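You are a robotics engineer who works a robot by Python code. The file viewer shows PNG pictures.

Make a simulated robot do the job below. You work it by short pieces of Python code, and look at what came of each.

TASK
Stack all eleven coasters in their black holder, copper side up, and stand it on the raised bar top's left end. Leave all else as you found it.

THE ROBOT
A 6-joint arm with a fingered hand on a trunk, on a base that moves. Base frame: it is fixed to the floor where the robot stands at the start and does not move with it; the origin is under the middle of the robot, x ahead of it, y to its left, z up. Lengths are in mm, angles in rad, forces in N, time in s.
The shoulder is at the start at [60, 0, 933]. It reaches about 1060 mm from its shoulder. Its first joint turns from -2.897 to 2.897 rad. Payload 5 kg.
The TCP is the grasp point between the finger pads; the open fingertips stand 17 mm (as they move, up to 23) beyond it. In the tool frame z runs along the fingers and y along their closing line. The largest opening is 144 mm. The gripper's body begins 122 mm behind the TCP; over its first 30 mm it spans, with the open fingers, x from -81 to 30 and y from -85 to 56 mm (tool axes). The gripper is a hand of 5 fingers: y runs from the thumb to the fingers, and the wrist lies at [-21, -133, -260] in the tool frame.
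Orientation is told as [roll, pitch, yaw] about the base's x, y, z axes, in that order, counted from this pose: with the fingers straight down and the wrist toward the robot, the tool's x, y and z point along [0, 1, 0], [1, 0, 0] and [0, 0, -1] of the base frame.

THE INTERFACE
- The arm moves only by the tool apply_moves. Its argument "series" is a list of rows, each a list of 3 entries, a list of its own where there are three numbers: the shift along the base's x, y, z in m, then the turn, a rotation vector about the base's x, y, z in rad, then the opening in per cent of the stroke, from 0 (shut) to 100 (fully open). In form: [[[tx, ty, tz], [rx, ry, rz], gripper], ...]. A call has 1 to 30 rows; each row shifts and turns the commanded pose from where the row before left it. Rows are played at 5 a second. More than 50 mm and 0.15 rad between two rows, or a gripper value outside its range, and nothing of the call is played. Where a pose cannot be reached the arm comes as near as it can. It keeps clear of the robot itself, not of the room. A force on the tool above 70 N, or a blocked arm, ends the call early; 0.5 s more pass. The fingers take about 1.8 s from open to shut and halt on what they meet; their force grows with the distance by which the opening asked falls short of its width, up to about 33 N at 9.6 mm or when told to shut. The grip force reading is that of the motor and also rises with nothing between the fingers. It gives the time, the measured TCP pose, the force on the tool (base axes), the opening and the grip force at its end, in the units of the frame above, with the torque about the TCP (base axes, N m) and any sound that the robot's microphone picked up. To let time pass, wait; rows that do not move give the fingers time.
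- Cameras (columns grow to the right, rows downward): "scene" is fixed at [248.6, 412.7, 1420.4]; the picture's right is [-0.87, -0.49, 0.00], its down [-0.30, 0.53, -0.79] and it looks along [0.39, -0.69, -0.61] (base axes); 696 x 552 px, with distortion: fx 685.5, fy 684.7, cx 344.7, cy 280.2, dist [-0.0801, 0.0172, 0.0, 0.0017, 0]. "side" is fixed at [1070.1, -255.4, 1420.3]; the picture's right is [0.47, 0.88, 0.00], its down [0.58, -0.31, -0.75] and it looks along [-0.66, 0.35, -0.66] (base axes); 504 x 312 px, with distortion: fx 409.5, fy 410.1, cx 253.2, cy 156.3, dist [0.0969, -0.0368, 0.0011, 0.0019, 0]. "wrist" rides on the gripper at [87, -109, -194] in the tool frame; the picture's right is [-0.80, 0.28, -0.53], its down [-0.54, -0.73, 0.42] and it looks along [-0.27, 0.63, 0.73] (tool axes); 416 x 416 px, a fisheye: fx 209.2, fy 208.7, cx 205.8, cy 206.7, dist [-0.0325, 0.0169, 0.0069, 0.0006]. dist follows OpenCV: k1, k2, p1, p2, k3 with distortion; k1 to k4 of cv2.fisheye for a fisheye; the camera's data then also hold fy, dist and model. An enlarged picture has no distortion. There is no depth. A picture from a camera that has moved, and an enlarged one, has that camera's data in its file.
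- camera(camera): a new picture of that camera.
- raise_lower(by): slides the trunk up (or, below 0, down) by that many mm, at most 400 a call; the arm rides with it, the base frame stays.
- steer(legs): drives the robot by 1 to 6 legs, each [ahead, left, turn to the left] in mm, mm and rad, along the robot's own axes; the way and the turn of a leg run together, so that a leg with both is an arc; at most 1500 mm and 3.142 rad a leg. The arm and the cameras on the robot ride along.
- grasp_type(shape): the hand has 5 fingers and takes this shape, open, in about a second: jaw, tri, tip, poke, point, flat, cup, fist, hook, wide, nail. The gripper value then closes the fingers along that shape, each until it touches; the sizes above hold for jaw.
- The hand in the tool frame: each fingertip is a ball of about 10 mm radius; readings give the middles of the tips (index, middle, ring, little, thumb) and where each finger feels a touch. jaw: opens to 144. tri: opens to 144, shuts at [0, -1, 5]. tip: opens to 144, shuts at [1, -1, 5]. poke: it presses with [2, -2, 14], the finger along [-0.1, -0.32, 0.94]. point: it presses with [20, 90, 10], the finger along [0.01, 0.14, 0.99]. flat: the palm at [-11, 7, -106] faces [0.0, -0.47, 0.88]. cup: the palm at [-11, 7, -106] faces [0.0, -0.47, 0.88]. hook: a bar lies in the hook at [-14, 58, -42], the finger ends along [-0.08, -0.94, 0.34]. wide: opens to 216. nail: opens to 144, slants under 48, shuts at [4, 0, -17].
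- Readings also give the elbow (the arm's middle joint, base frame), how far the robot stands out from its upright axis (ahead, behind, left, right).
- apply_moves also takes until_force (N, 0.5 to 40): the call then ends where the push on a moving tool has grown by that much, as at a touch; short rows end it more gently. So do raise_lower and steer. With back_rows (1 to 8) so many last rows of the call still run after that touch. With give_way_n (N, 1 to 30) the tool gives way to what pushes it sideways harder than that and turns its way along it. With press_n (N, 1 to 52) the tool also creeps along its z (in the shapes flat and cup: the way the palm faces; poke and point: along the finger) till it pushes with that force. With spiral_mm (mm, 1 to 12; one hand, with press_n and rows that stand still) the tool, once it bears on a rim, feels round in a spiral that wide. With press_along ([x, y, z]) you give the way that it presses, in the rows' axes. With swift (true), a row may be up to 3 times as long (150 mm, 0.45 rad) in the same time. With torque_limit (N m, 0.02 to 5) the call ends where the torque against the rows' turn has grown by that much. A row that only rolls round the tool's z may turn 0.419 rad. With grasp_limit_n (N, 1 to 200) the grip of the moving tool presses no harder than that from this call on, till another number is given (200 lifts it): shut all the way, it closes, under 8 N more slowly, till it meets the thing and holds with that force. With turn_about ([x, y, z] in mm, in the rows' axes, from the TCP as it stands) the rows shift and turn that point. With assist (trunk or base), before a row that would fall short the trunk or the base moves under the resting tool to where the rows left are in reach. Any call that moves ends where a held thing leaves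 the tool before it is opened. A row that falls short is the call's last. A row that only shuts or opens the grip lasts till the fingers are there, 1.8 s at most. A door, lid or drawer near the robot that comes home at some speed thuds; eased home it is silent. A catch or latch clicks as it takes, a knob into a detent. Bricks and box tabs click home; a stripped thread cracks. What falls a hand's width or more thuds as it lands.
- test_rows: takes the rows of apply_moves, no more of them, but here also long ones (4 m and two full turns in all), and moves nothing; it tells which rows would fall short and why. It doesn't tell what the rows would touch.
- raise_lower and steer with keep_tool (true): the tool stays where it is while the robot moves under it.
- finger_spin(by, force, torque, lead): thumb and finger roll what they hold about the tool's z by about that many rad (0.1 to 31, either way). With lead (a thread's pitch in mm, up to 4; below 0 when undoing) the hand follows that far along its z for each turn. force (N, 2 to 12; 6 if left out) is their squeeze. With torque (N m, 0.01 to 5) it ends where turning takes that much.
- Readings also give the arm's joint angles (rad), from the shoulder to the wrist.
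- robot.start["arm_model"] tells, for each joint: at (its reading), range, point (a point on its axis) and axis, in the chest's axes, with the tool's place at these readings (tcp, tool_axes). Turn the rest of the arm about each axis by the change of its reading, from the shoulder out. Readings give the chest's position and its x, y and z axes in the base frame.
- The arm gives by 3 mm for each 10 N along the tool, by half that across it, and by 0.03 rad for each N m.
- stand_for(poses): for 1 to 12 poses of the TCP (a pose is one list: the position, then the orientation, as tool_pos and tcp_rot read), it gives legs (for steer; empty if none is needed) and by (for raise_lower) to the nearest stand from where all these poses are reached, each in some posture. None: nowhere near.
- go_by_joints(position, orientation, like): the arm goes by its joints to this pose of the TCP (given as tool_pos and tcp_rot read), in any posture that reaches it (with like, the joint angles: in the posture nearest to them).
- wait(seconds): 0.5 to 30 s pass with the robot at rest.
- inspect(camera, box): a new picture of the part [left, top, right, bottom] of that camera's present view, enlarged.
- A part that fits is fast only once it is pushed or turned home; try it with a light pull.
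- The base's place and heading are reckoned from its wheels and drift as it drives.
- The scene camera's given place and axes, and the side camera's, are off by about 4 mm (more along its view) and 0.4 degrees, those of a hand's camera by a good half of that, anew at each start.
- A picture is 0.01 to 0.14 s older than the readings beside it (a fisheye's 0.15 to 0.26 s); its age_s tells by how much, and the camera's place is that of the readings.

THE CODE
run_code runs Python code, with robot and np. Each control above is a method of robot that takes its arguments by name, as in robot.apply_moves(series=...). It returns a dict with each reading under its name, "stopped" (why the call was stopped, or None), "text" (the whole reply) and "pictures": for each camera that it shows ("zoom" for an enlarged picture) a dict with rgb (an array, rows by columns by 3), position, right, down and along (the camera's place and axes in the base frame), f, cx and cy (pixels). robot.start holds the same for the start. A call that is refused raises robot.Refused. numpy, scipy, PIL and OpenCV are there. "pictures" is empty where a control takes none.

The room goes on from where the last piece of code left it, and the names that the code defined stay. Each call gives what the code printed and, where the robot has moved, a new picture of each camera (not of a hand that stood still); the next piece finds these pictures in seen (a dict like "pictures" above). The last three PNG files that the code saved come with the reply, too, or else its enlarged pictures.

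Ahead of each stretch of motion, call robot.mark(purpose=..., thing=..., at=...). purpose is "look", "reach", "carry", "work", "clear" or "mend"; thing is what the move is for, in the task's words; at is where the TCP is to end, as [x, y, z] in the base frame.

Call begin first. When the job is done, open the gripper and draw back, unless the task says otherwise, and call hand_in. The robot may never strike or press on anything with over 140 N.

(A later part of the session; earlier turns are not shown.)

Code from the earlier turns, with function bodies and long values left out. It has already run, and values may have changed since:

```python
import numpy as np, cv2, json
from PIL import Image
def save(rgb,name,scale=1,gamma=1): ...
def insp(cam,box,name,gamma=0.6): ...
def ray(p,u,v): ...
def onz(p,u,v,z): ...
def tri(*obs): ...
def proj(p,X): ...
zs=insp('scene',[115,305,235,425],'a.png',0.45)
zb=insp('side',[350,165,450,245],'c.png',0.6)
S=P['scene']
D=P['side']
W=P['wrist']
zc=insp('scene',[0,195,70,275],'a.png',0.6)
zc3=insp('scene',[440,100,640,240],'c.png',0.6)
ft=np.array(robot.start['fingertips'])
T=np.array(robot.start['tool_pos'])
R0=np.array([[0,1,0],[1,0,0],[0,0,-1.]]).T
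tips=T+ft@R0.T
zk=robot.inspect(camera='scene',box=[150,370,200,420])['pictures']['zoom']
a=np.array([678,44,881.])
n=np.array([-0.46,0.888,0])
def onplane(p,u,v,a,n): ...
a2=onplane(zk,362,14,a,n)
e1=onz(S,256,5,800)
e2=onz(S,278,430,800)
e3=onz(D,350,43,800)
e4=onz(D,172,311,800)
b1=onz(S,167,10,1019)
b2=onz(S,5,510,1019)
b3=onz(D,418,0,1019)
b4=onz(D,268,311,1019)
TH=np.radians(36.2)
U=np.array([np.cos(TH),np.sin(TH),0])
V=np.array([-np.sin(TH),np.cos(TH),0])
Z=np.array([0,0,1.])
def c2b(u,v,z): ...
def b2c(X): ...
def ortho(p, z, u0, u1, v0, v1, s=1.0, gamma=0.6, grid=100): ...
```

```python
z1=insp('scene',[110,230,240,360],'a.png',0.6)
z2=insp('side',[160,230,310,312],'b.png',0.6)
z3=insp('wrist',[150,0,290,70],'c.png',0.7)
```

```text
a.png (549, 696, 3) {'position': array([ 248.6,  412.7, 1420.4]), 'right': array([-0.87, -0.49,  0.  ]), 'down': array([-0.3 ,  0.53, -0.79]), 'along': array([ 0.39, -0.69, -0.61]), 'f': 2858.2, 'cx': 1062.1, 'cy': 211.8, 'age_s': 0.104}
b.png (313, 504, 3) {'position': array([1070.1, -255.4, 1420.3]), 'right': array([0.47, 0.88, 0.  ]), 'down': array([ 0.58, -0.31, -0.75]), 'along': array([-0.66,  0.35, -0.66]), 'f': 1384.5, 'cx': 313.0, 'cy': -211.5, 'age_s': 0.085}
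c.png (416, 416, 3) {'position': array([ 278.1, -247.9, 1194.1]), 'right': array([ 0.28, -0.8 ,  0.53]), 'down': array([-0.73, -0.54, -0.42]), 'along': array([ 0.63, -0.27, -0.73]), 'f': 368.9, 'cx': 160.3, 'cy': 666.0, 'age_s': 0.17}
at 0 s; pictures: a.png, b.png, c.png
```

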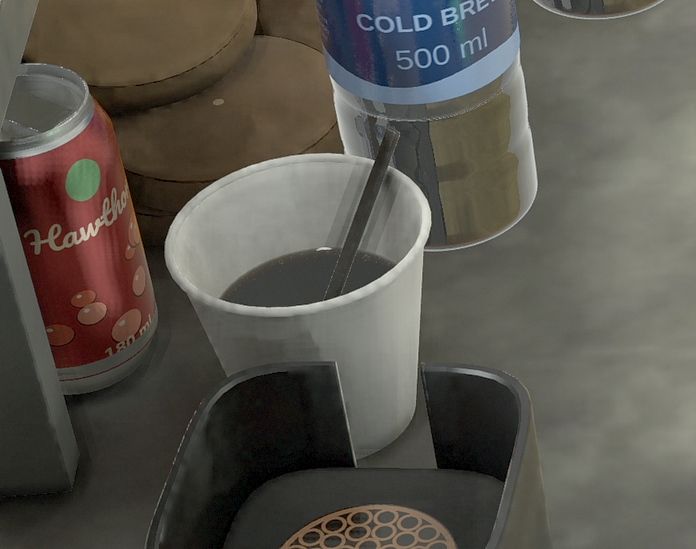

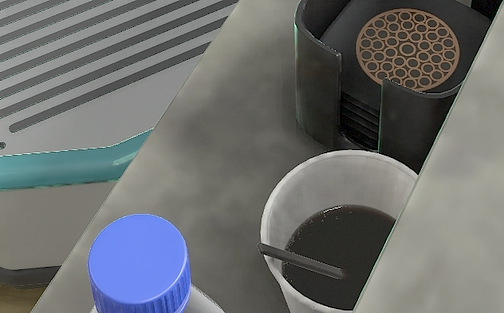

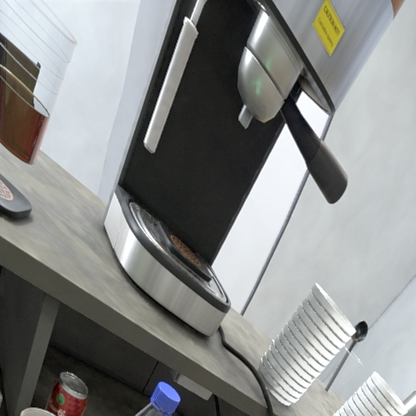

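```python
X,e=tri((z1,391,130),(z2,261,248));print('stirrer top',b2c(X),e)
X,e=tri((S,179,158),(z2,138,255));print('cap1',b2c(X),e)
for zz in(885,892,900):
    print(zz,[b2c(onz(z1,u,v,zz)).round(0) for u,v in((165,250),(432,215),(290,314),(315,153))],[b2c(onz(z2,u,v,zz)).round(0) for u,v in((261,230),(345,150))])
zt=robot.inspect(camera='scene',box=[0,70,70,150])['pictures']['zoom']
X,e=tri((zt,52,199),(z3,184,250));print('C',b2c(X),e)
for nm,(u,v) in dict(spout=(244,128),handle_end=(337,196),wand_end=(150,151),group=(262,80),pfl=(240,95),pfr=(292,95),headfr=(332,112)).items():
    o,d=ray(z3,u,v);o=b2c(o);d=b2c(d)
    print(nm,[(o+d*(uu-o[0])/d[0]).round(0) for uu in (700,760,810)])
from scipy.spatial.transform import Rotation as Rot
from scipy.optimize import least_squares
AM=robot.start['arm_model']
q0=np.array(AM['at']);RG=np.array(AM['range']);JP=np.array(AM['point']);JA=np.array(AM['axis'])
TCP0=np.array(AM['tcp']);TA0=np.array(AM['tool_axes']).T
def fk(q,allp=False):
    R=np.eye(3);t=np.zeros(3);pts=[]
    for i in range(7):
        pts.append(R@JP[i]+t)
        if i==2: continue
        Ri=Rot.from_rotvec(JA[i]/np.linalg.norm(JA[i])*(q[i]-q0[i])).as_matrix()
        t=t+R@(JP[i]-Ri@JP[i]);R=R@Ri
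    return (R@TCP0+t,R@TA0,pts) if allp else (R@TCP0+t,R@TA0)
def ik(pos,R,chest,head,qs):
    Rz=Rot.from_euler('z',head).as_matrix()
    p=Rz.T@(np.array(pos)-chest);Rr=Rz.T@R
    idx=[0,1,3,4,5,6]
    def f(x):
        q=np.zeros(7);q[idx]=x;a,b=fk(q)
        return np.r_[a-p,200*Rot.from_matrix(b@Rr.T).as_rotvec()]
    s=least_squares(f,np.clip(np.array(qs)[idx],RG[idx,0]+1e-4,RG[idx,1]-1e-4),bounds=(RG[idx,0],RG[idx,1]))
    q=np.zeros(7);q[idx]=s.x
    return q,np.linalg.norm(s.fun)
print(fk(q0,True))
```

```text
stirrer top [ 562.96 -566.06  886.5 ] [4.6, 4.6]
cap1 [ 559.94 -643.16  998.8 ] [4.7, 4.7]
885 [array([ 631., -512.,  885.]), array([ 552., -520.,  885.]), array([ 591., -477.,  885.]), array([ 590., -557.,  885.])] [array([ 554., -559.,  885.]), array([ 570., -507.,  885.])]
892 [array([ 629., -503.,  892.]), array([ 551., -511.,  892.]), array([ 589., -469.,  892.]), array([ 589., -547.,  892.])] [array([ 556., -562.,  892.]), array([ 572., -511.,  892.])]
900 [array([ 626., -493.,  900.]), array([ 549., -500.,  900.]), array([ 587., -459.,  900.]), array([ 586., -536.,  900.])] [array([ 559., -566.,  900.]), array([ 574., -516.,  900.])]
C [ 802.12 -700.33 1073.3 ] [1.6, 1.6]
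spout [array([ 700., -657., 1195.]), array([ 760., -685., 1196.]), array([ 810., -708., 1196.])]
handle_end [array([ 700., -797., 1221.]), array([ 760., -839., 1224.]), array([ 810., -874., 1226.])]
wand_end [array([ 700., -577., 1133.]), array([ 760., -597., 1127.]), array([ 810., -614., 1122.])]
group [array([ 700., -652., 1225.]), array([ 760., -680., 1228.]), array([ 810., -703., 1230.])]
pfl [array([ 700., -639., 1207.]), array([ 760., -665., 1208.]), array([ 810., -687., 1209.])]
pfr [array([ 700., -687., 1236.]), array([ 760., -718., 1239.]), array([ 810., -744., 1243.])]
headfr [array([ 700., -735., 1252.]), array([ 760., -771., 1258.]), array([ 810., -801., 1263.])]
(array([ 384.1, -333.5,   68.1]), array([[ 0.,  1., -0.],
       [ 1., -0., -0.],
       [-0., -0., -1.]]), [array([  59.9,    0.3, -171.4]), array([59.8,  0.3,  0.3]), array([ 53.2,  12.7, 105.4]), array([ 56. ,   7.5, 356. ]), array([ 120.4, -112.1,  373.5]), array([ 250.8, -354.6,  328.4]), array([ 292.9, -354.7,  272.4])])
at 0 s; pictures: 022_zoom.png
```

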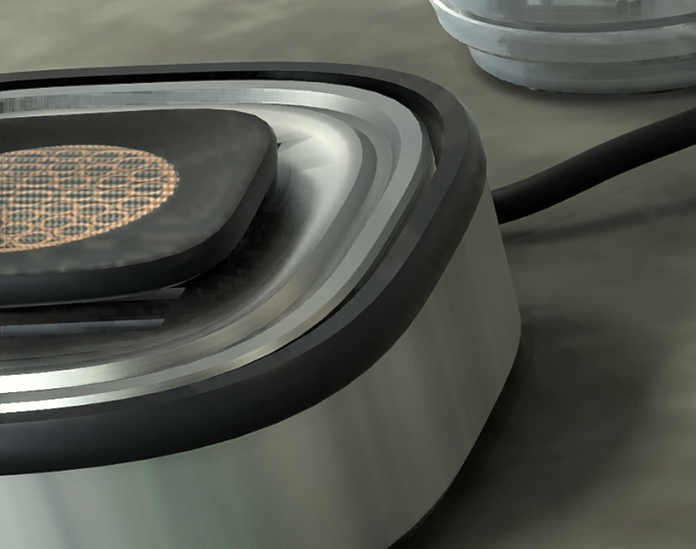

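```python
robot.mark(purpose='reach',thing='coaster on the bar top',at=[846,80,1030])
r=robot.grasp_type(shape='tip');print(r['text'])
z1=insp('scene',[440,20,696,240],'a.png',0.7)
z2=insp('side',[0,40,110,170],'b.png',0.7)
```

```text
clock: 0.9
tool_pos: [384.1, -334.2, 1001.2]
tcp_rot: [-0.001, 0.0, -0.001]
contact_force: [-0.4, 0.0, 0.1]
ft_torque: [-0.01, 0.03, 0.03]
width: 140.0
finger_force: 0.1
shape: tip
fingertips: [[0.8, 76.1, 5.5], [-12.6, -5.2, -59.7], [-35.9, -9.7, -74.4], [-51.6, -13.5, -78.7], [-0.5, -82.7, 2.8]]
joint angles: [1.077, -0.134, 0.0, 1.868, 0.237, 1.353, -1.644]
elbow: [55.2, 8.8, 1288.5]
trunk travel left (down, up): [-342.0, 248.0]
robot x, y, heading: [0.8, -2.3, -0.001]
stands out: [474.0, 319.0, 319.0, 423.0]
chest position: [0.7, -0.2, 932.3]
chest axes: [[1.0, 0.0, -0.0001], [0.0, 1.0, 0.0004], [0.0001, -0.0004, 1.0]]
a.png (549, 696, 3) {'position': array([ 248.6,  412.7, 1420.4]), 'right': array([-0.87, -0.49,  0.  ]), 'down': array([-0.3 ,  0.53, -0.79]), 'along': array([ 0.39, -0.69, -0.61]), 'f': 1650.3, 'cx': -194.9, 'cy': 646.1, 'age_s': 0.072}
b.png (313, 504, 3) {'position': array([1070.1, -255.4, 1420.3]), 'right': array([0.47, 0.88, 0.  ]), 'down': array([ 0.58, -0.31, -0.75]), 'along': array([-0.66,  0.35, -0.66]), 'f': 1000.4, 'cx': 610.4, 'cy': 279.5, 'age_s': 0.12}
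at 1 s; pictures: scene, wrist, side, a.png, b.png
```

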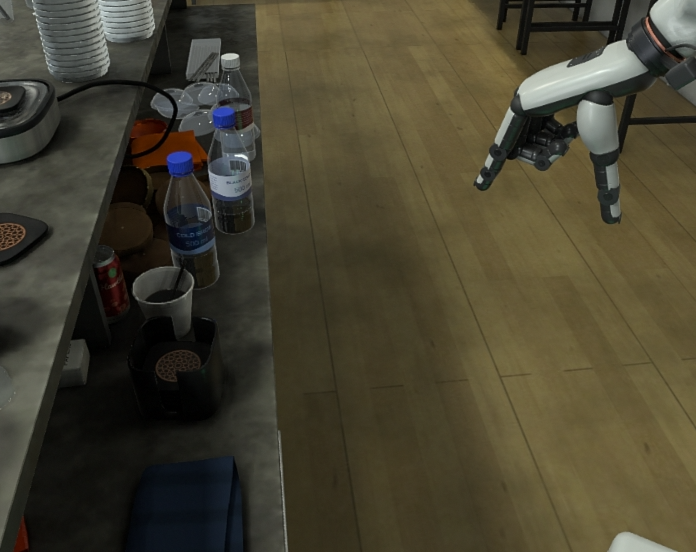

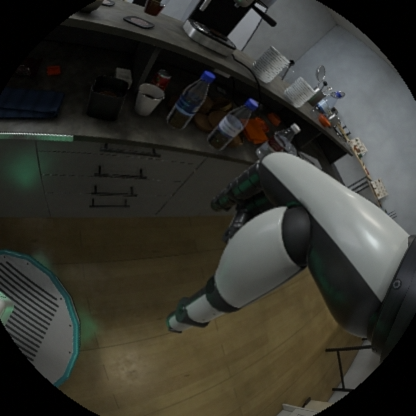

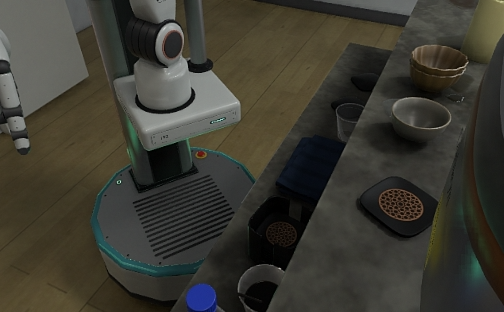

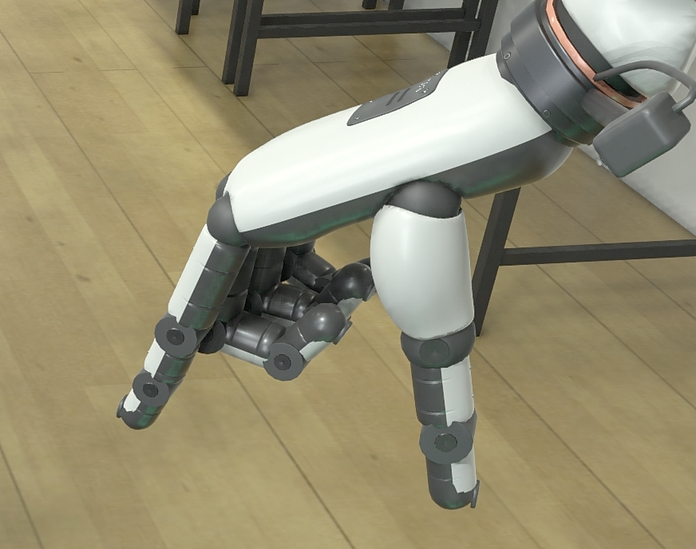

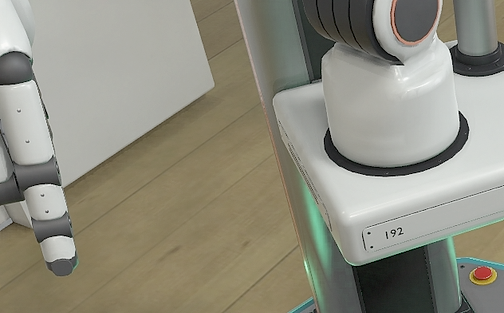

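```python
def Rtool(r):
    return Rot.from_euler('xyz',r['tcp_rot']).as_matrix()@R0
def tool_pt(p,u,v,xt,r,off=np.zeros(2)):
    R=Rtool(r);T=np.array(r['tool_pos'])
    X=onplane(p,u+off[0],v+off[1],T+R[:,0]*xt,R[:,0]);return (R.T@(X-T)).round(0)
tp=np.array(r['tool_pos'])+np.array(r['fingertips'])@Rtool(r).T
pp=proj(z1,tp);print(pp)
print(proj(z2,tp))
off=(pp[0]-[139,411]+pp[4]-[451,486])/2;print(off)
for nm,(u,v,xt) in dict(itip=(139,411,1),iDIP=(151,389,13),iPIP=(176,337,16),iMCP=(232,215,9),ttip=(451,486,0),tIP=(446,441,11),tMCP=(436,350,14),tCMC=(422,205,0),mtip=(320,321,-12),mDIP=(284,362,-4),mPIP=(208,335,-14),wrist=(570,75,-15),cam=(640,130,87)).items():
    print(nm,tool_pt(z1,u,v,xt,r,off))
```

```text
[[152.94 401.19]
 [341.12 310.88]
 [369.26 266.17]
 [387.11 247.5 ]
 [469.25 475.31]]
[[ 65.8  260.63]
 [ -5.06 121.57]
 [-54.35 108.01]
 [-84.85 105.57]
 [ 39.24 139.04]]
[ 16.1  -10.25]
itip [ 1. 75.  5.]
iDIP [ 13.  67. -16.]
iPIP [ 16.  58. -48.]
iMCP [   9.   43. -111.]
ttip [  0. -82.   3.]
tIP [ 11. -75. -26.]
tMCP [ 14. -61. -70.]
tCMC [  -0.  -38. -129.]
mtip [-12.  -3. -59.]
mDIP [ -4.   8. -38.]
mPIP [-14.  50. -38.]
wrist [ -15.  -81. -189.]
cam [  87. -116. -205.]
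at 1 s; pictures: none, as the robot has not moved
```

```python
def zoom(cam,box): return robot.inspect(camera=cam,box=[int(b) for b in box])['pictures']['zoom']
zA=zoom('side',[350,165,450,245]);zDE=zoom('side',[320,62,390,128]);zH=zoom('scene',[120,310,230,425]);zH2=zoom('side',[240,190,310,270])
Image.fromarray(np.hstack([ortho(zA,1025.5,660,800,-505,-365,5,grid=20),ortho(zDE,806,480,620,-10,290,5,0.45,grid=20)[:,:1500]])).save('a.png')
Image.fromarray(np.hstack([ortho(zH,881,500,640,-480,-340,5,0.45,grid=20),ortho(zH2,881,500,640,-480,-340,5,0.45,grid=20)])).save('b.png')
save(zDE['rgb'],'c.png',2,0.5)
```

```text
at 1 s; pictures: b.png, c.png
```

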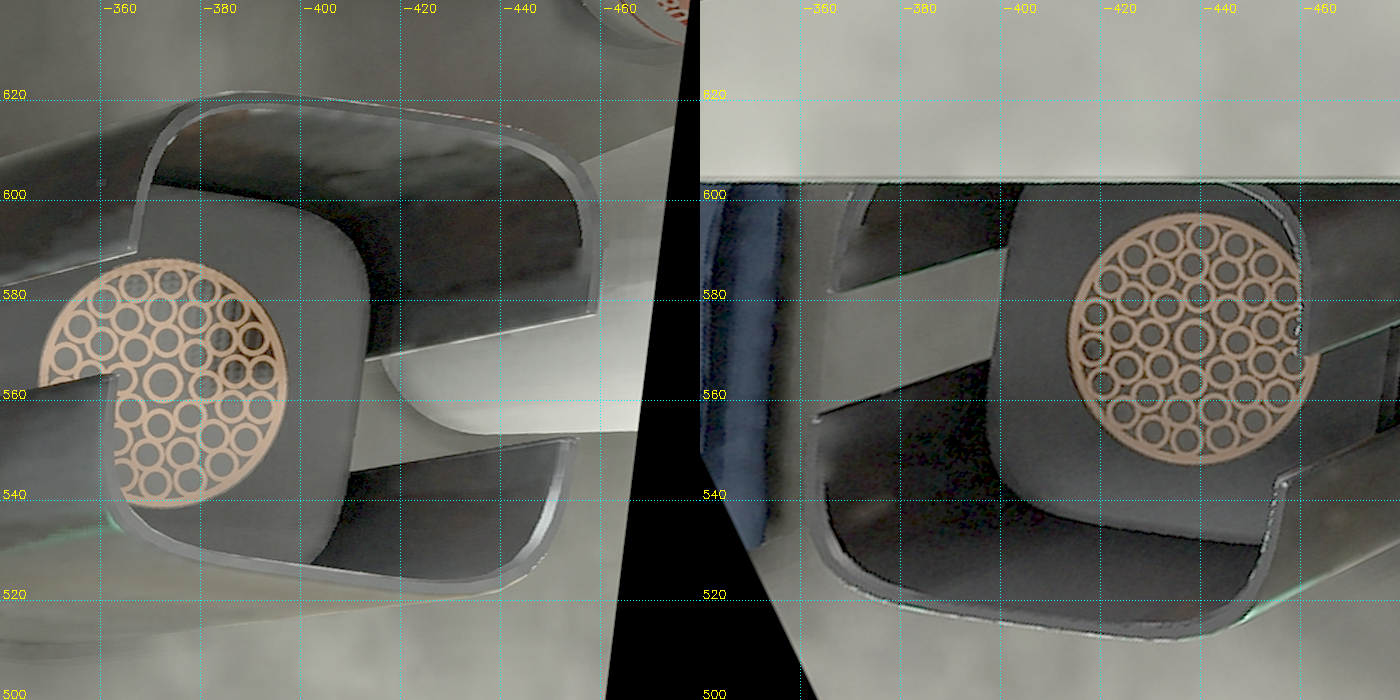

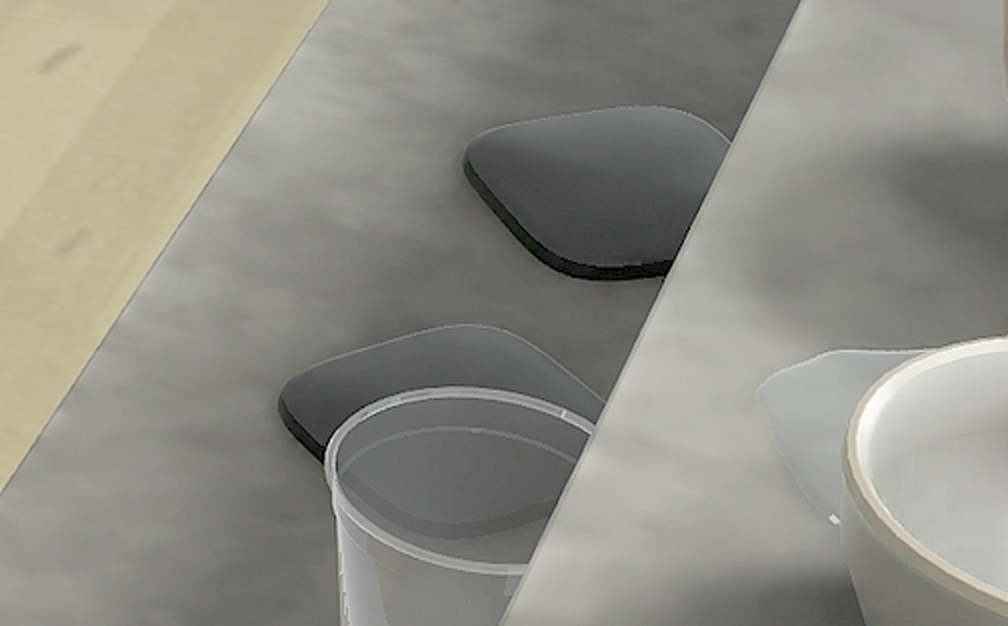

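```python
Image.fromarray(ortho(zA,1025.5,660,800,-505,-365,5,grid=20)).save('a.png')
Image.fromarray(ortho(zDE,806,480,620,-10,290,4,0.45,grid=20)).save('b.png')
```

```text
at 1 s; pictures: a.png, b.png
```

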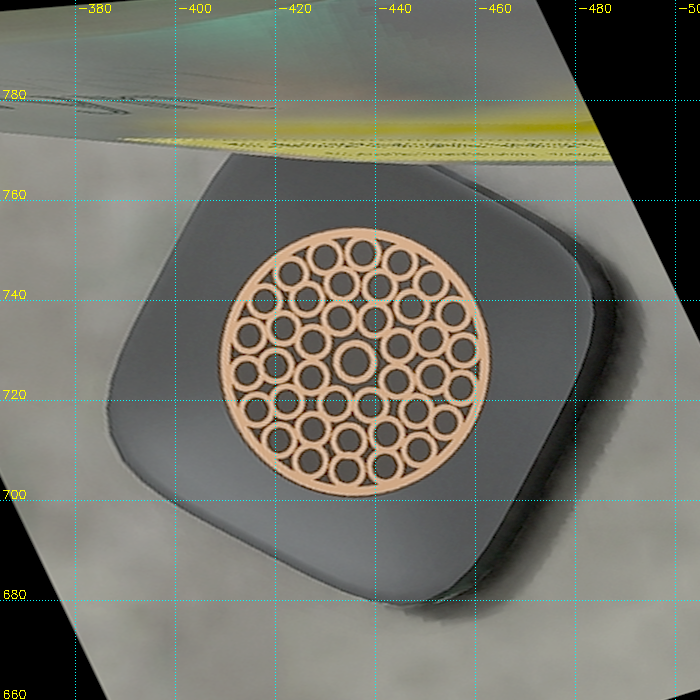

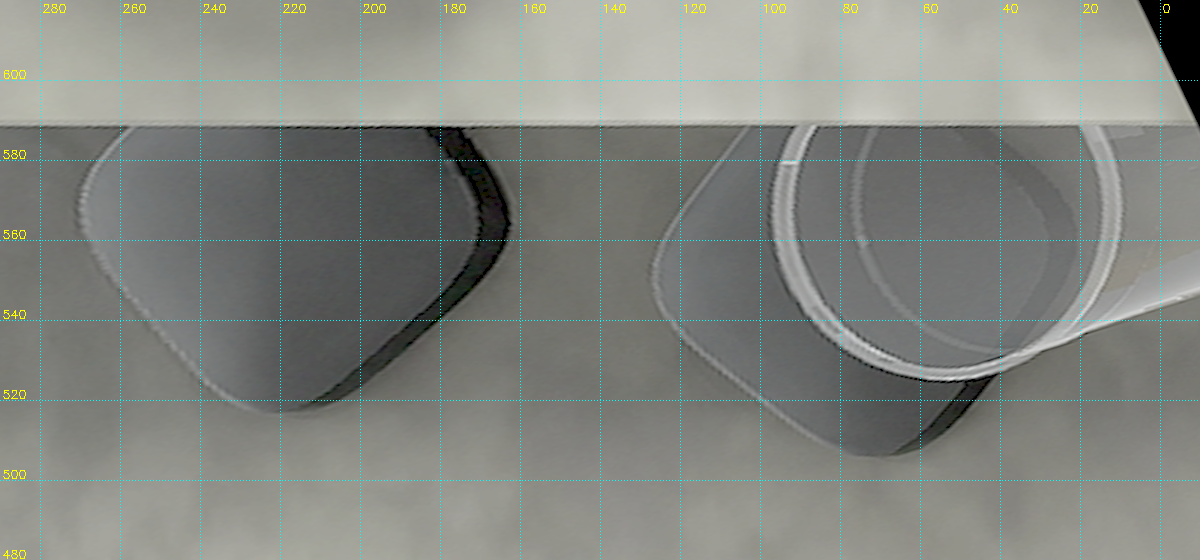

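```python
print('platform',[onz(D,u,v,765).round(0) for u,v in((146,139),(240,101),(113,80))])
print('behind',b2c(onz(D,88,77,0)),b2c(onz(D,30,113,0)),'wall',b2c(onz(D,255,3,0)),b2c(onz(D,405,27,0)))
def Rpt(psi,th):
    # closing axis at psi (deg) from the counter's depth axis; hand leaned by th (deg) to its index/camera side
    return Rot.from_euler('z',TH+np.radians(psi)).as_matrix()@R0@Rot.from_euler('y',-np.radians(th)).as_matrix()
print(b2c(Rpt(90,20).T))
poses=dict(H=((567,-411,875),82.5,18),A=((729,-436,1034),63.5,18),A2=((729,-436,1034),-26.5,18),B=((870,-310,1034),60,18),B2=((870,-310,1034),0,18),
 C=((802,-700,1080),90,80),HC=((567,-411,890),82.5,80),Dd=((556,78,812),54,78),E=((567,221,812),42.5,78),
 Pbar=((665,-450,1032),-90,-80),Pc=((485,150,812),-90,-80),Pmid=((550,200,815),-40,-42),Pmid2=((550,200,815),0,-42))
def try_stand(su,sv,dz,hd=TH,names=None):
    chest=c2b(su,sv,932.3+dz)
    for k,(p,psi,th) in poses.items():
        if names and k not in names: continue
        best=[]
        for qs in ([0,0,0,1.8,0,1.2,-1.5],[0,0,0,1.8,1,1.2,0],[0,0,0,1.8,-1,1.2,2],[0,0,0,1.8,0,-1.2,1.5],[-1,0,0,1.8,1.5,1.2,-2.5]):
            q,e=ik(c2b(*p),Rpt(psi,th),chest,hd,qs)
            if e<1 and not any(np.allclose(q,b,atol=0.02) for b in best): best.append(q)
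        print(k,[b[[0,1,3,4,5,6]].round(2) for b in best])
try_stand(40,-300,150)
```

```text
platform [array([ 229., -111.,  765.]), array([187., 176., 765.]), array([ -93., -113.,  765.])]
behind [-1307.26   857.54     0.  ] [-1318.36   398.65     0.  ] wall [-862.33 2487.15    0.  ] [ 431.55 2528.37    0.  ]
[[-0.94 -0.   -0.34]
 [-0.    1.    0.  ]
 [ 0.34  0.   -0.94]]
H [array([ 0.54,  0.33,  2.08, -1.93, -1.16,  0.76])]
A [array([ 0.42,  0.38,  1.56,  0.44,  1.2 , -2.31]), array([ 0.42,  0.38,  1.56, -2.05, -1.2 ,  1.48])]
A2 [array([ 0.04,  0.3 ,  1.66, -0.97,  0.92,  0.49])]
B [array([ 0.15,  0.67,  1.12,  0.34,  1.08, -1.87]), array([ 0.15,  0.67,  1.12, -2.22, -1.08,  1.86])]
B2 [array([-0.08,  0.6 ,  1.23, -0.68,  0.84,  0.01])]
C [array([0.87, 0.91, 1.05, 0.91, 1.78, 2.31]), array([ 0.87,  0.91,  1.05, -1.13, -1.78,  0.27])]
HC [array([0.81, 0.56, 2.51, 1.28, 1.7 , 1.23]), array([ 0.81,  0.56,  2.51, -0.83, -1.7 , -0.87])]
Dd [array([-1.17,  0.9 ,  1.96,  1.65, -1.54, -1.25]), array([-1.17,  0.9 ,  1.96, -2.39,  1.54,  0.98])]
E [array([-1.26,  1.22,  1.2 ,  2.06, -1.62, -1.7 ]), array([-1.26,  1.22,  1.2 , -2.05,  1.62,  0.48])]
Pbar [array([ 0.06,  0.21,  2.54,  1.04, -1.31,  1.59])]
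Pc [array([-1.36,  1.23,  1.35,  2.72, -2.06,  1.66])]
Pmid [array([-1.1 ,  0.69,  1.93,  1.76, -0.91,  0.55])]
Pmid2 [array([-0.77,  0.61,  2.1 ,  0.23, -0.58,  1.09])]
at 1 s; pictures: none, as the robot has not moved
```

```python
try_stand(0,-280,150)
OBS=[]  # fingertip observations for calibrating the fixed cameras
r_tip0=r;z1_0=z1;z2_0=z2
def leg_for(r,target_xy,target_head):
    x,y,h=r['robot x, y, heading'];d=np.array(target_xy[:2])-[x,y];t=target_head-h
    a=-(h+t/2);Rm=np.array([[np.cos(a),-np.sin(a)],[np.sin(a),np.cos(a)]])
    v=Rm@d/np.sinc(t/2/np.pi)
    return [float(v[0]),float(v[1]),float(t)]
leg=leg_for(r,c2b(0,-280,0),TH);print(leg)
robot.mark(purpose='reach',thing='coaster on the bar top',at=[846,80,1030])
r=robot.raise_lower(by=150);print(r['stopped'])
r=robot.steer(legs=[leg]);print(r['text'])
```

```text
H [array([ 0.54,  0.42,  1.93,  0.54,  1.2 , -2.97]), array([ 0.54,  0.42,  1.93, -1.94, -1.19,  0.82])]
A [array([ 0.42,  0.51,  1.37,  0.4 ,  1.25, -2.29]), array([ 0.42,  0.51,  1.37, -2.05, -1.25,  1.55])]
A2 [array([ 0.07,  0.42,  1.5 , -0.93,  0.94,  0.41])]
B [array([ 0.17,  0.84,  0.83,  0.26,  1.21, -1.85]), array([ 0.17,  0.84,  0.83, -2.22, -1.21,  1.96])]
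B2 [array([-0.04,  0.74,  1.  , -0.64,  0.91, -0.11])]
C [array([0.85, 1.09, 0.73, 0.9 , 1.77, 2.46]), array([ 0.85,  1.09,  0.73, -1.14, -1.77,  0.41])]
HC [array([ 0.77,  0.59,  2.39, -0.81, -1.66, -0.81]), array([0.77, 0.59, 2.39, 1.33, 1.66, 1.33])]
Dd [array([-1.07,  0.9 ,  1.96,  1.54, -1.51, -1.25]), array([-1.07,  0.9 ,  1.96, -2.48,  1.51,  1.01])]
E [array([-1.19,  1.2 ,  1.23,  1.98, -1.56, -1.71]), array([-1.19,  1.2 ,  1.23, -2.08,  1.56,  0.52])]
Pbar [array([ 0.11,  0.29,  2.42,  0.98, -1.25,  1.56])]
Pc [array([-1.29,  1.21,  1.4 ,  2.62, -2.  ,  1.63])]
Pmid [array([-1.01,  0.7 ,  1.92,  1.66, -0.86,  0.54])]
Pmid2 [array([-0.68,  0.64,  2.04,  0.06, -0.55,  1.16])]
[88.5454176174718, -268.11745616678445, 0.6328091892219474]
None
clock: 5.7
tool_pos: [674.8, -270.1, 1149.6]
tcp_rot: [-0.001, 0.001, 0.638]
contact_force: [0.5, 0.2, 0.4]
ft_torque: [-0.01, -0.01, 0.0]
width: 140.0
finger_force: 0.1
shape: tip
fingertips: [[0.8, 76.1, 5.5], [-13.1, -5.2, -66.8], [-35.2, -11.1, -77.7], [-50.5, -12.4, -88.0], [-0.5, -82.7, 2.8]]
joint angles: [1.077, -0.133, 0.0, 1.868, 0.237, 1.354, -1.644]
elbow: [205.7, -192.3, 1438.4]
trunk travel left (down, up): [-492.0, 98.0]
robot x, y, heading: [167.8, -235.5, 0.638]
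stands out: [474.0, 319.0, 319.0, 423.0]
chest position: [168.1, -230.0, 1083.2]
chest axes: [[0.8032, 0.5957, -0.0002], [-0.5957, 0.8032, 0.0004], [0.0004, -0.0002, 1.0]]
at 6 s; pictures: scene, wrist, side
```

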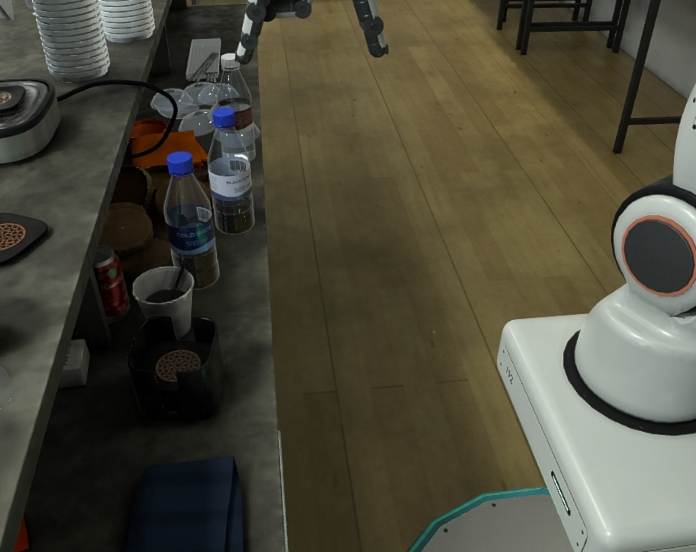

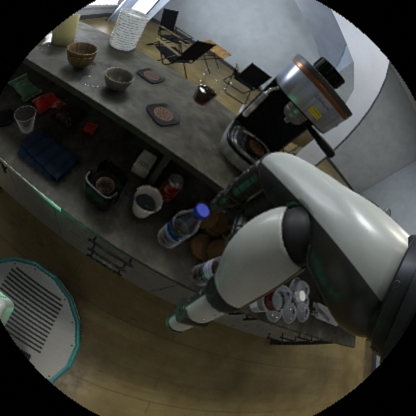

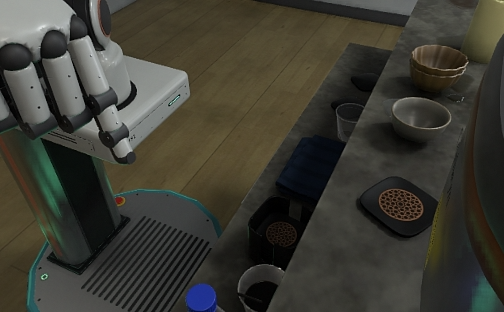

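```python
W1=seen['wrist'];r1=r
wAB=zoom('wrist',[125,55,195,135]);wM=zoom('wrist',[215,50,355,190]);wC=zoom('wrist',[218,112,278,172]);wH=zoom('wrist',[75,150,175,230]);wL=zoom('wrist',[30,0,160,110])
save(wAB['rgb'],'a.png',2,0.7);save(wM['rgb'],'b.png',2,0.7);save(wC['rgb'],'c.png',2,0.6)
s1=zoom('scene',[225,0,400,80]);d1=zoom('side',[95,120,155,175])
```

```text
at 6 s; pictures: a.png, b.png, c.png
```

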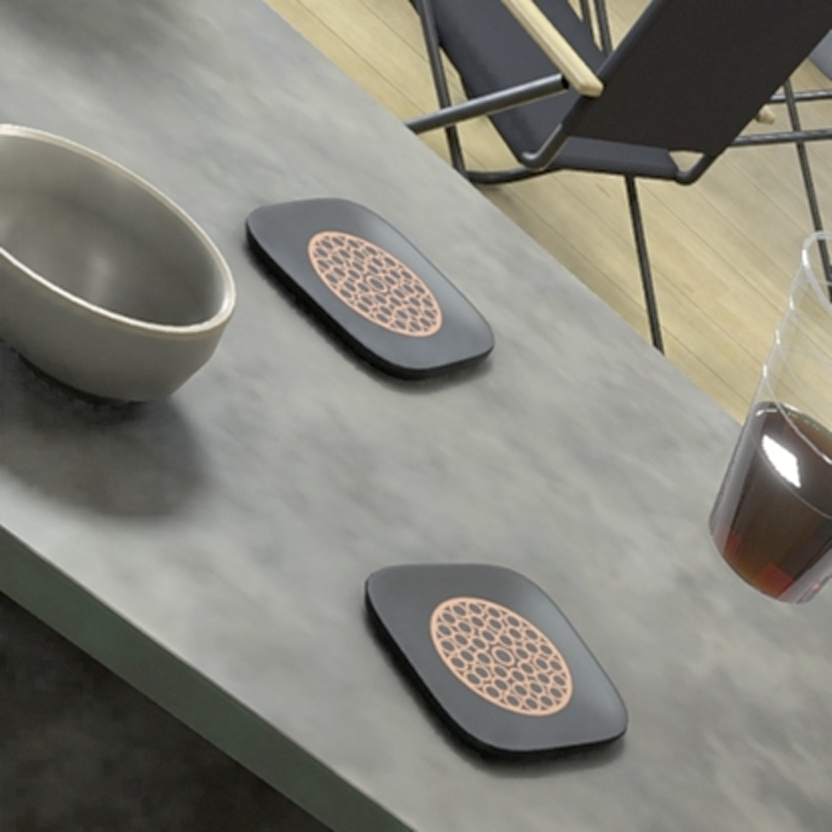

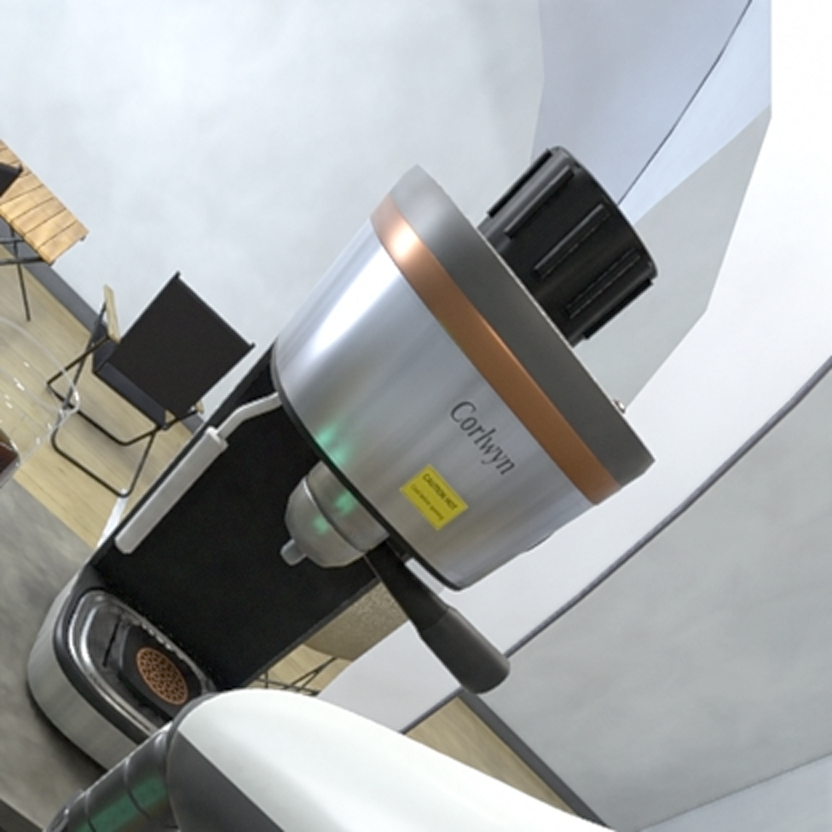

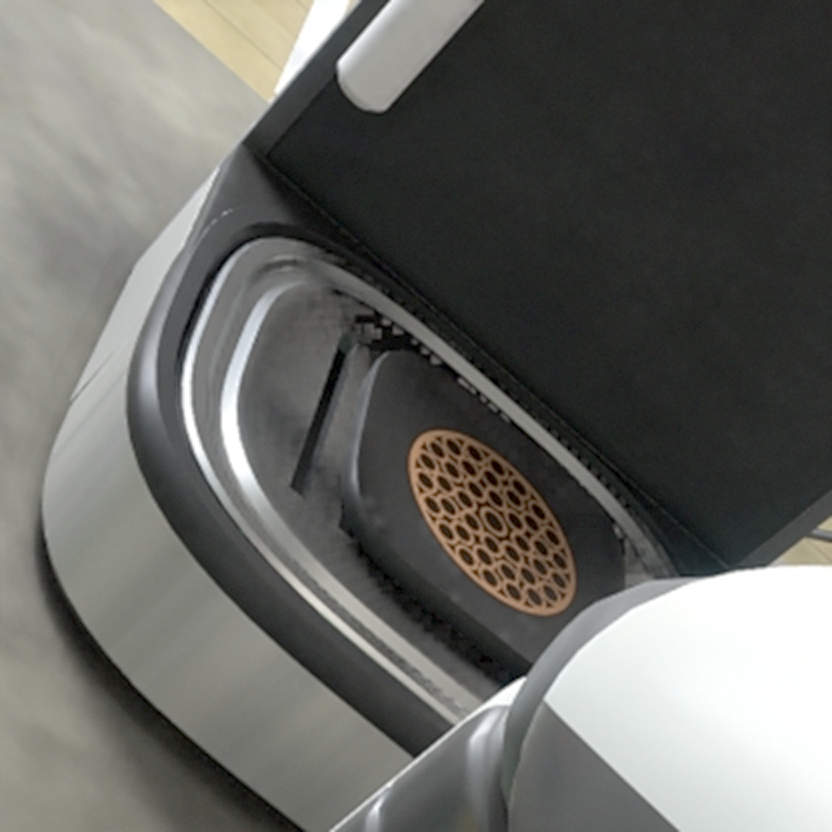

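```python
def T2(nm,*o):
    X,e=tri(*o);print(nm,b2c(X).round(1),e);return X
T2('A',(wAB,251.5,328),(zb,256,153),(zc,97,287))
T2('A ws',(wAB,251.5,328),(zc,97,287))
T2('A wd',(wAB,251.5,328),(zb,256,153))
T2('C',(wC,246.5,261),(zt,52,199),(z3,184,250))
T2('spout',(wM,145,281),(z3,244,128))
T2('handle end',(wM,246,337),(z3,337,196))
T2('handle root',(wM,190,277),(z3,287,103))
T2('wand end',(wM,61,274),(z3,150,151))
T2('wand top',(wM,109,217),(z3,191,22))
T2('label',(wM,217,249),(z3,329,27))
print('B',b2c(onz(wAB,188,142,1025.5)),'A',b2c(onz(wAB,251.5,328,1025.5)))
Image.fromarray(ortho(wAB,1025.5,600,1000,-540,-180,2.5,grid=20)).save('a.png')
Image.fromarray(np.hstack([ortho(wC,1073,720,880,-790,-600,3.5,grid=20),ortho(zt,1073,720,880,-790,-600,3.5,grid=20)])).save('b.png')
Image.fromarray(ortho(W1,1019,600,1100,-900,500,1,grid=100)).save('c.png')
```

```text
A [ 731.  -438.1 1025.4] [2.7, 3.4, 3.5]
A ws [ 735.4 -440.1 1022.4] [0.6, 0.6]
A wd [ 727.2 -440.8 1028.4] [1.1, 1.1]
C [ 804.1 -703.6 1072.9] [2.2, 2.5, 2.2]
spout [ 798.8 -703.5 1195.5] [0.5, 0.5]
handle end [ 822.1 -879.8 1226.8] [1.8, 1.8]
handle root [ 798.9 -739.  1234.9] [1.6, 1.6]
wand end [ 815.1 -615.8 1121.7] [0.0, 0.0]
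wand top [ 821.7 -614.  1212.4] [0.7, 0.7]
label [ 736.  -708.8 1281.9] [1.0, 1.0]
B [ 876.   -307.68 1025.5 ] A [ 729.98 -440.93 1025.5 ]
at 6 s; pictures: a.png, b.png, c.png
```

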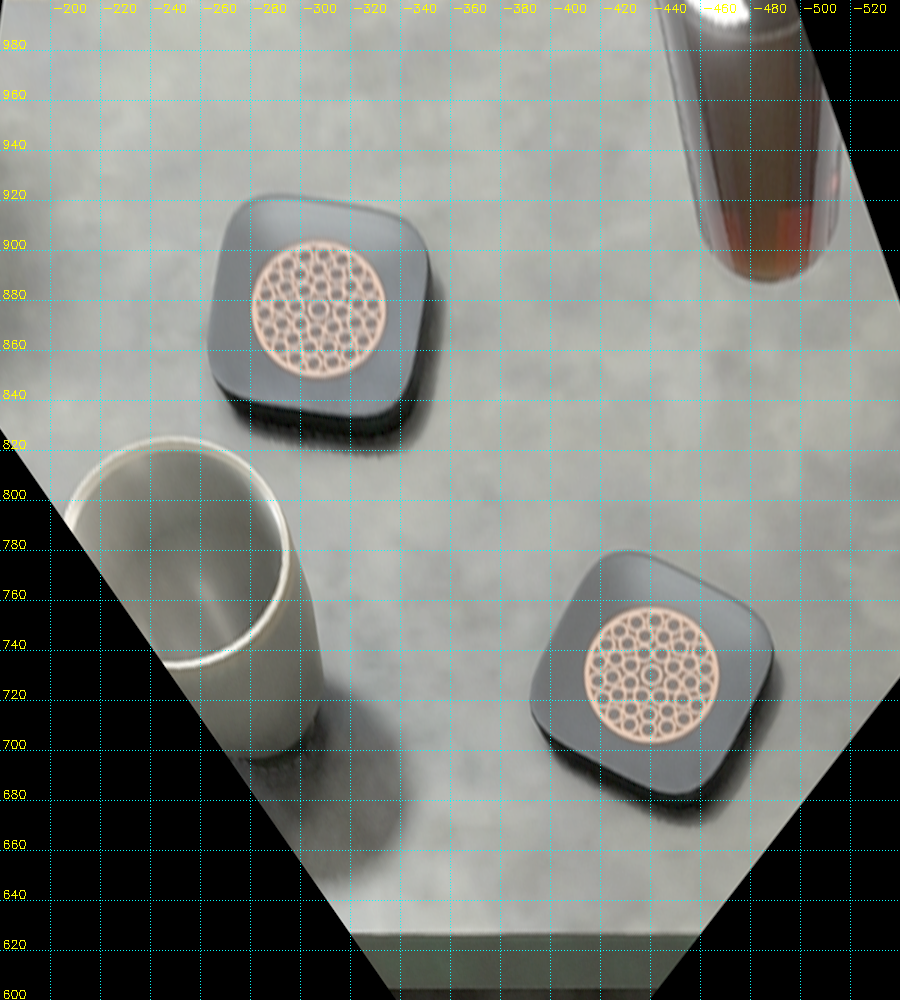

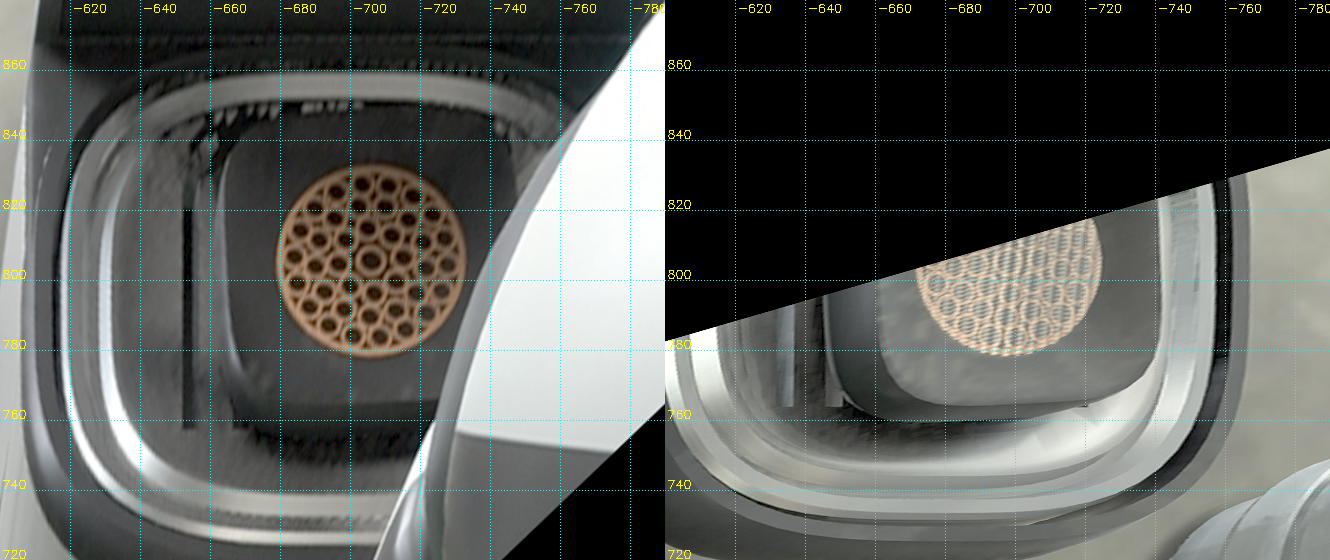

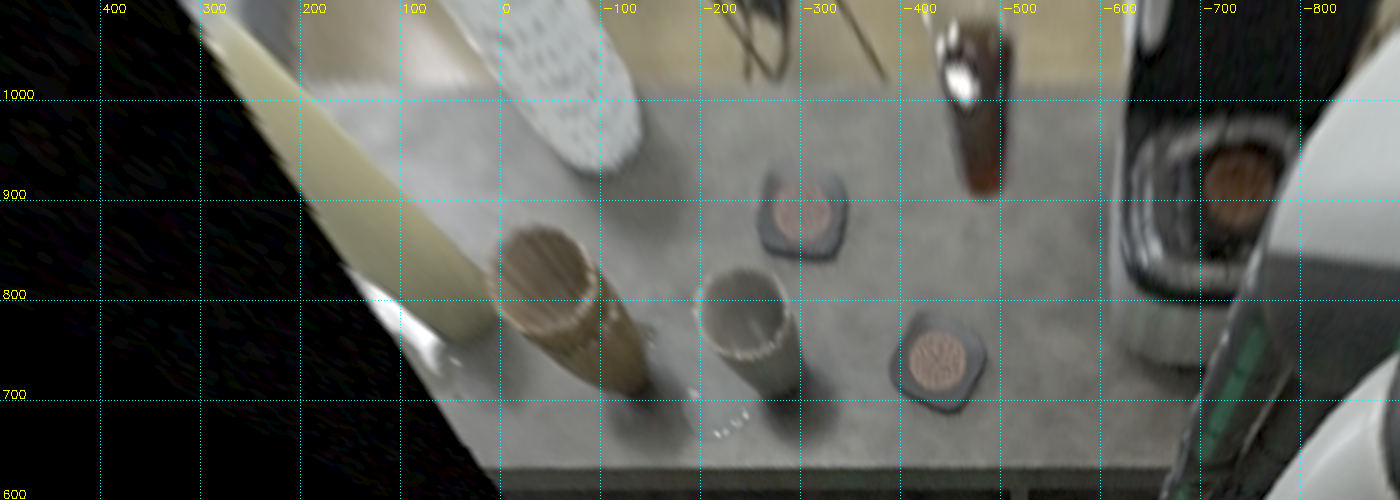

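```python
def state(r):
    ch=np.array(r['chest position']);ax=np.array(r['chest axes']);return ch,np.arctan2(ax[0][1],ax[0][0]),np.array(r['joint angles'])
# hand as spheres in the tool frame (x,y,z,r)
HS=np.array([[0,65,5,11],[0,-68,3,11],[3,60,-16,12],[5,56,-48,13],[9,43,-111,15],[0,-65,-26,14],[0,-57,-70,17],[0,-45,-105,22],[0,-38,-129,22],
 [-14,50,-38,12],[-14,8,-38,12],[-37,47,-46,12],[-37,5,-50,12],[-58,40,-62,12],[-55,0,-66,12],[-66,35,-112,16],[-40,42,-115,17],[-15,45,-118,17],
 [-60,-10,-140,22],[-60,-45,-160,22],[12,-10,-145,22],[-25,-10,-145,24],[-21,-65,-172,42],[-21,-90,-203,45],[-21,-133,-260,52],[87,-116,-205,26],[50,-110,-215,22]],float)
def boxd(p,lo,hi):
    d=np.maximum(np.maximum(np.array(lo)-p,p-np.array(hi)),0);return np.linalg.norm(d,axis=-1)
def cyld(p,c,rad,z0,z1):
    a=np.maximum(np.hypot(p[:,0]-c[0],p[:,1]-c[1])-rad,0);b=np.maximum(np.maximum(z0-p[:,2],p[:,2]-z1),0);return np.hypot(a,b)
ENV=dict(counter=('b',(450,-2000,0),(1000,440,800)),bar=('b',(628,-2000,995),(1010,440,1019)),mbase=('b',(724,-778,1019),(1000,-603,1074)),
 mback=('b',(868,-778,1019),(1000,-603,1400)),mhead=('b',(728,-785,1255),(1000,-603,1450)),pf=('c',(800,-705),36,1192,1260),handle=('b',(785,-890,1212),(838,-735,1248)),wand=('c',(817,-615),9,1118,1260),
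 glass=('c',(915,-487),42,1019,1160),bowl=('c',(720,-275),48,1019,1072),bowl2=('c',(720,-115),52,1019,1110),candle=('c',(790,30),45,1019,1220),vase=('c',(960,-70),55,1019,1250),
 cup=('c',(586,-545),43,800,872),b1=('c',(560,-645),33,800,1003),b2=('c',(515,-770),33,800,1003),ccup=('c',(575,-35),42,800,875),towel=('b',(495,-295,800),(620,-70,825)),
 holder=('b',(517,-461,800),(617,-361,881)),stackcups=('c',(745,-900),50,1019,1160))
def clear(pos,R,extra=None,skip=()):
    p=np.array(pos)+HS[:,:3]@R.T;rad=HS[:,3]
    if extra is not None: p=np.vstack([p,extra[:,:3]]);rad=np.r_[rad,extra[:,3]]
    p=b2c(p);out={}
    for k,e in ENV.items():
        if k in skip: continue
        d=(boxd(p,*e[1:]) if e[0]=='b' else cyld(p,*e[1:]))-rad
        out[k]=(round(float(d.min())),int(d.argmin()))
    return sorted(out.items(),key=lambda kv:kv[1][0])[:3]
def world_fk(q,ch,hd):
    Rz=Rot.from_euler('z',hd).as_matrix();p,R,pts=fk(q,True)
    pts=np.array(pts)@Rz.T+ch
    arm=np.array([np.r_[pts[3]+(pts[5]-pts[3])*t,55] for t in np.linspace(0,1,6)])
    return Rz@p+ch,Rz@R,arm
ch,hd,q=state(r)
tgt=c2b(730,-440,1029+65)-Rpt(63.5,18)[:,2]*0
qa,e=ik(tgt,Rpt(63.5,18),ch,hd,[0.42,0.51,0,1.37,-2.05,-1.25,1.55]);print(qa,e)
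for t in np.linspace(0,1,11):
    p,R,arm=world_fk(q+(qa-q)*t,ch,hd);print(round(t,1),b2c(p).round(0),b2c(R[:,2]),clear(p,R,arm))
def rpy(R): return Rot.from_matrix(R@R0.T).as_euler('xyz')
print(rpy(Rpt(63.5,18)),tgt)
```

```text
[ 0.43  0.48  0.    1.26 -2.05 -1.37  1.69] 2.7220206728033675e-12
0.0 [ 386. -616. 1151.] [-0.  0. -1.] [('b1', (153, 0)), ('b2', (185, 0)), ('bar', (207, 0))]
0.1 [ 377. -698. 1137.] [-0.17 -0.19 -0.97] [('b2', (125, 0)), ('b1', (149, 0)), ('bar', (205, 0))]
0.2 [ 394. -779. 1158.] [-0.23 -0.41 -0.88] [('b2', (138, 0)), ('b1', (203, 0)), ('bar', (206, 0))]
0.3 [ 444. -838. 1203.] [-0.18 -0.62 -0.77] [('stackcups', (188, 0)), ('b2', (200, 0)), ('mhead', (206, 4))]
0.4 [ 525. -861. 1258.] [-0.02 -0.78 -0.63] [('mhead', (143, 4)), ('stackcups', (146, 0)), ('handle', (190, 0))]
0.5 [ 623. -836. 1302.] [ 0.22 -0.84 -0.5 ] [('mhead', (50, 3)), ('handle', (117, 0)), ('pf', (138, 3))]
0.6 [ 717. -765. 1319.] [ 0.49 -0.76 -0.44] [('mhead', (-13, 3)), ('pf', (77, 0)), ('mback', (82, 0))]
0.7 [ 785. -665. 1298.] [ 0.68 -0.56 -0.47] [('mhead', (-17, 16)), ('pf', (17, 1)), ('mback', (21, 0))]
0.8 [ 810. -560. 1243.] [ 0.72 -0.33 -0.61] [('mhead', (6, 5)), ('wand', (27, 1)), ('pf', (53, 1))]
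0.9 [ 788. -479. 1167.] [ 0.57 -0.16 -0.8 ] [('glass', (58, 0)), ('mhead', (60, 19)), ('wand', (81, 1))]
1.0 [ 730. -440. 1094.] [ 0.28 -0.14 -0.95] [('bowl', (58, 0)), ('bar', (59, 0)), ('mhead', (77, 32))]
[-0.31  0.    1.74] [ 848.95   76.08 1094.  ]
at 6 s; pictures: none, as the robot has not moved
```

```python
for dz in(-150,-75,0,60,98):
  for th in(14,18,24):
    out=[]
    for z in(860,890,1060):
        qq,e=ik(c2b(567,-411,z),Rpt(82.5,th),ch+[0,0,dz],hd,[0.54,0.42,0,1.93,0.54,1.2,-2.9]);out.append((qq[[3,4,5,6]].round(2),round(e,1)))
    print(dz,th,out)
```

```text
-150 14 [(array([ 1.77,  0.29,  1.5 , -2.76]), np.float64(0.0)), (array([ 1.73,  0.25,  1.57, -2.73]), np.float64(0.0)), (array([ 1.37,  0.03,  1.99, -2.67]), np.float64(0.0))]
-150 18 [(array([ 1.83,  0.35,  1.44, -2.81]), np.float64(0.0)), (array([ 1.79,  0.31,  1.5 , -2.79]), np.float64(0.0)), (array([ 1.44,  0.09,  1.91, -2.69]), np.float64(0.0))]
-150 24 [(array([ 1.92,  0.46,  1.36, -2.92]), np.float64(0.0)), (array([ 1.88,  0.41,  1.42, -2.88]), np.float64(0.0)), (array([ 1.54,  0.19,  1.8 , -2.74]), np.float64(0.0))]
-75 14 [(array([ 1.84,  0.39,  1.35, -2.82]), np.float64(0.0)), (array([ 1.82,  0.35,  1.41, -2.79]), np.float64(0.0)), (array([ 1.56,  0.13,  1.79, -2.69]), np.float64(0.0))]
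-75 18 [(array([ 1.9 ,  0.46,  1.29, -2.89]), np.float64(0.0)), (array([ 1.88,  0.42,  1.35, -2.86]), np.float64(0.0)), (array([ 1.62,  0.19,  1.72, -2.72]), np.float64(0.0))]
-75 24 [(array([ 1.99,  0.57,  1.22, -3.  ]), np.float64(2.0)), (array([ 1.97,  0.53,  1.28, -2.98]), np.float64(0.0)), (array([ 1.72,  0.29,  1.62, -2.79]), np.float64(0.0))]
0 14 [(array([ 1.88,  0.49,  1.21, -2.9 ]), np.float64(0.0)), (array([ 1.87,  0.45,  1.26, -2.87]), np.float64(0.0)), (array([ 1.7 ,  0.22,  1.61, -2.72]), np.float64(0.0))]
0 18 [(array([ 1.94,  0.57,  1.16, -2.99]), np.float64(0.0)), (array([ 1.93,  0.53,  1.21, -2.95]), np.float64(0.0)), (array([ 1.76,  0.29,  1.55, -2.77]), np.float64(0.0))]
0 24 [(array([ 1.99,  0.64,  1.08, -3.  ]), np.float64(15.0)), (array([ 1.99,  0.61,  1.13, -3.  ]), np.float64(9.7)), (array([ 1.85,  0.39,  1.46, -2.86]), np.float64(0.0))]
60 14 [(array([ 1.88,  0.58,  1.12, -2.98]), np.float64(0.0)), (array([ 1.88,  0.54,  1.16, -2.94]), np.float64(0.0)), (array([ 1.78,  0.3 ,  1.48, -2.76]), np.float64(0.0))]
60 18 [(array([ 1.92,  0.63,  1.06, -3.  ]), np.float64(8.4)), (array([ 1.93,  0.61,  1.11, -3.  ]), np.float64(3.6)), (array([ 1.84,  0.37,  1.42, -2.82]), np.float64(0.0))]
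60 24 [(array([ 1.96,  0.68,  0.99, -3.  ]), np.float64(25.5)), (array([ 1.98,  0.66,  1.03, -3.  ]), np.float64(20.3)), (array([ 1.93,  0.47,  1.34, -2.93]), np.float64(0.0))]
98 14 [(array([ 1.86,  0.62,  1.06, -3.  ]), np.float64(2.7)), (array([ 1.88,  0.59,  1.11, -2.99]), np.float64(0.0)), (array([ 1.82,  0.35,  1.4 , -2.79]), np.float64(0.0))]
98 18 [(array([ 1.89,  0.66,  1.01, -3.  ]), np.float64(14.3)), (array([ 1.91,  0.64,  1.05, -3.  ]), np.float64(9.6)), (array([ 1.88,  0.42,  1.34, -2.86]), np.float64(0.0))]
98 24 [(array([ 1.93,  0.7 ,  0.94, -3.  ]), np.float64(31.8)), (array([ 1.96,  0.69,  0.98, -3.  ]), np.float64(26.8)), (array([ 1.97,  0.53,  1.27, -2.98]), np.float64(0.0))]
at 6 s; pictures: none, as the robot has not moved
```

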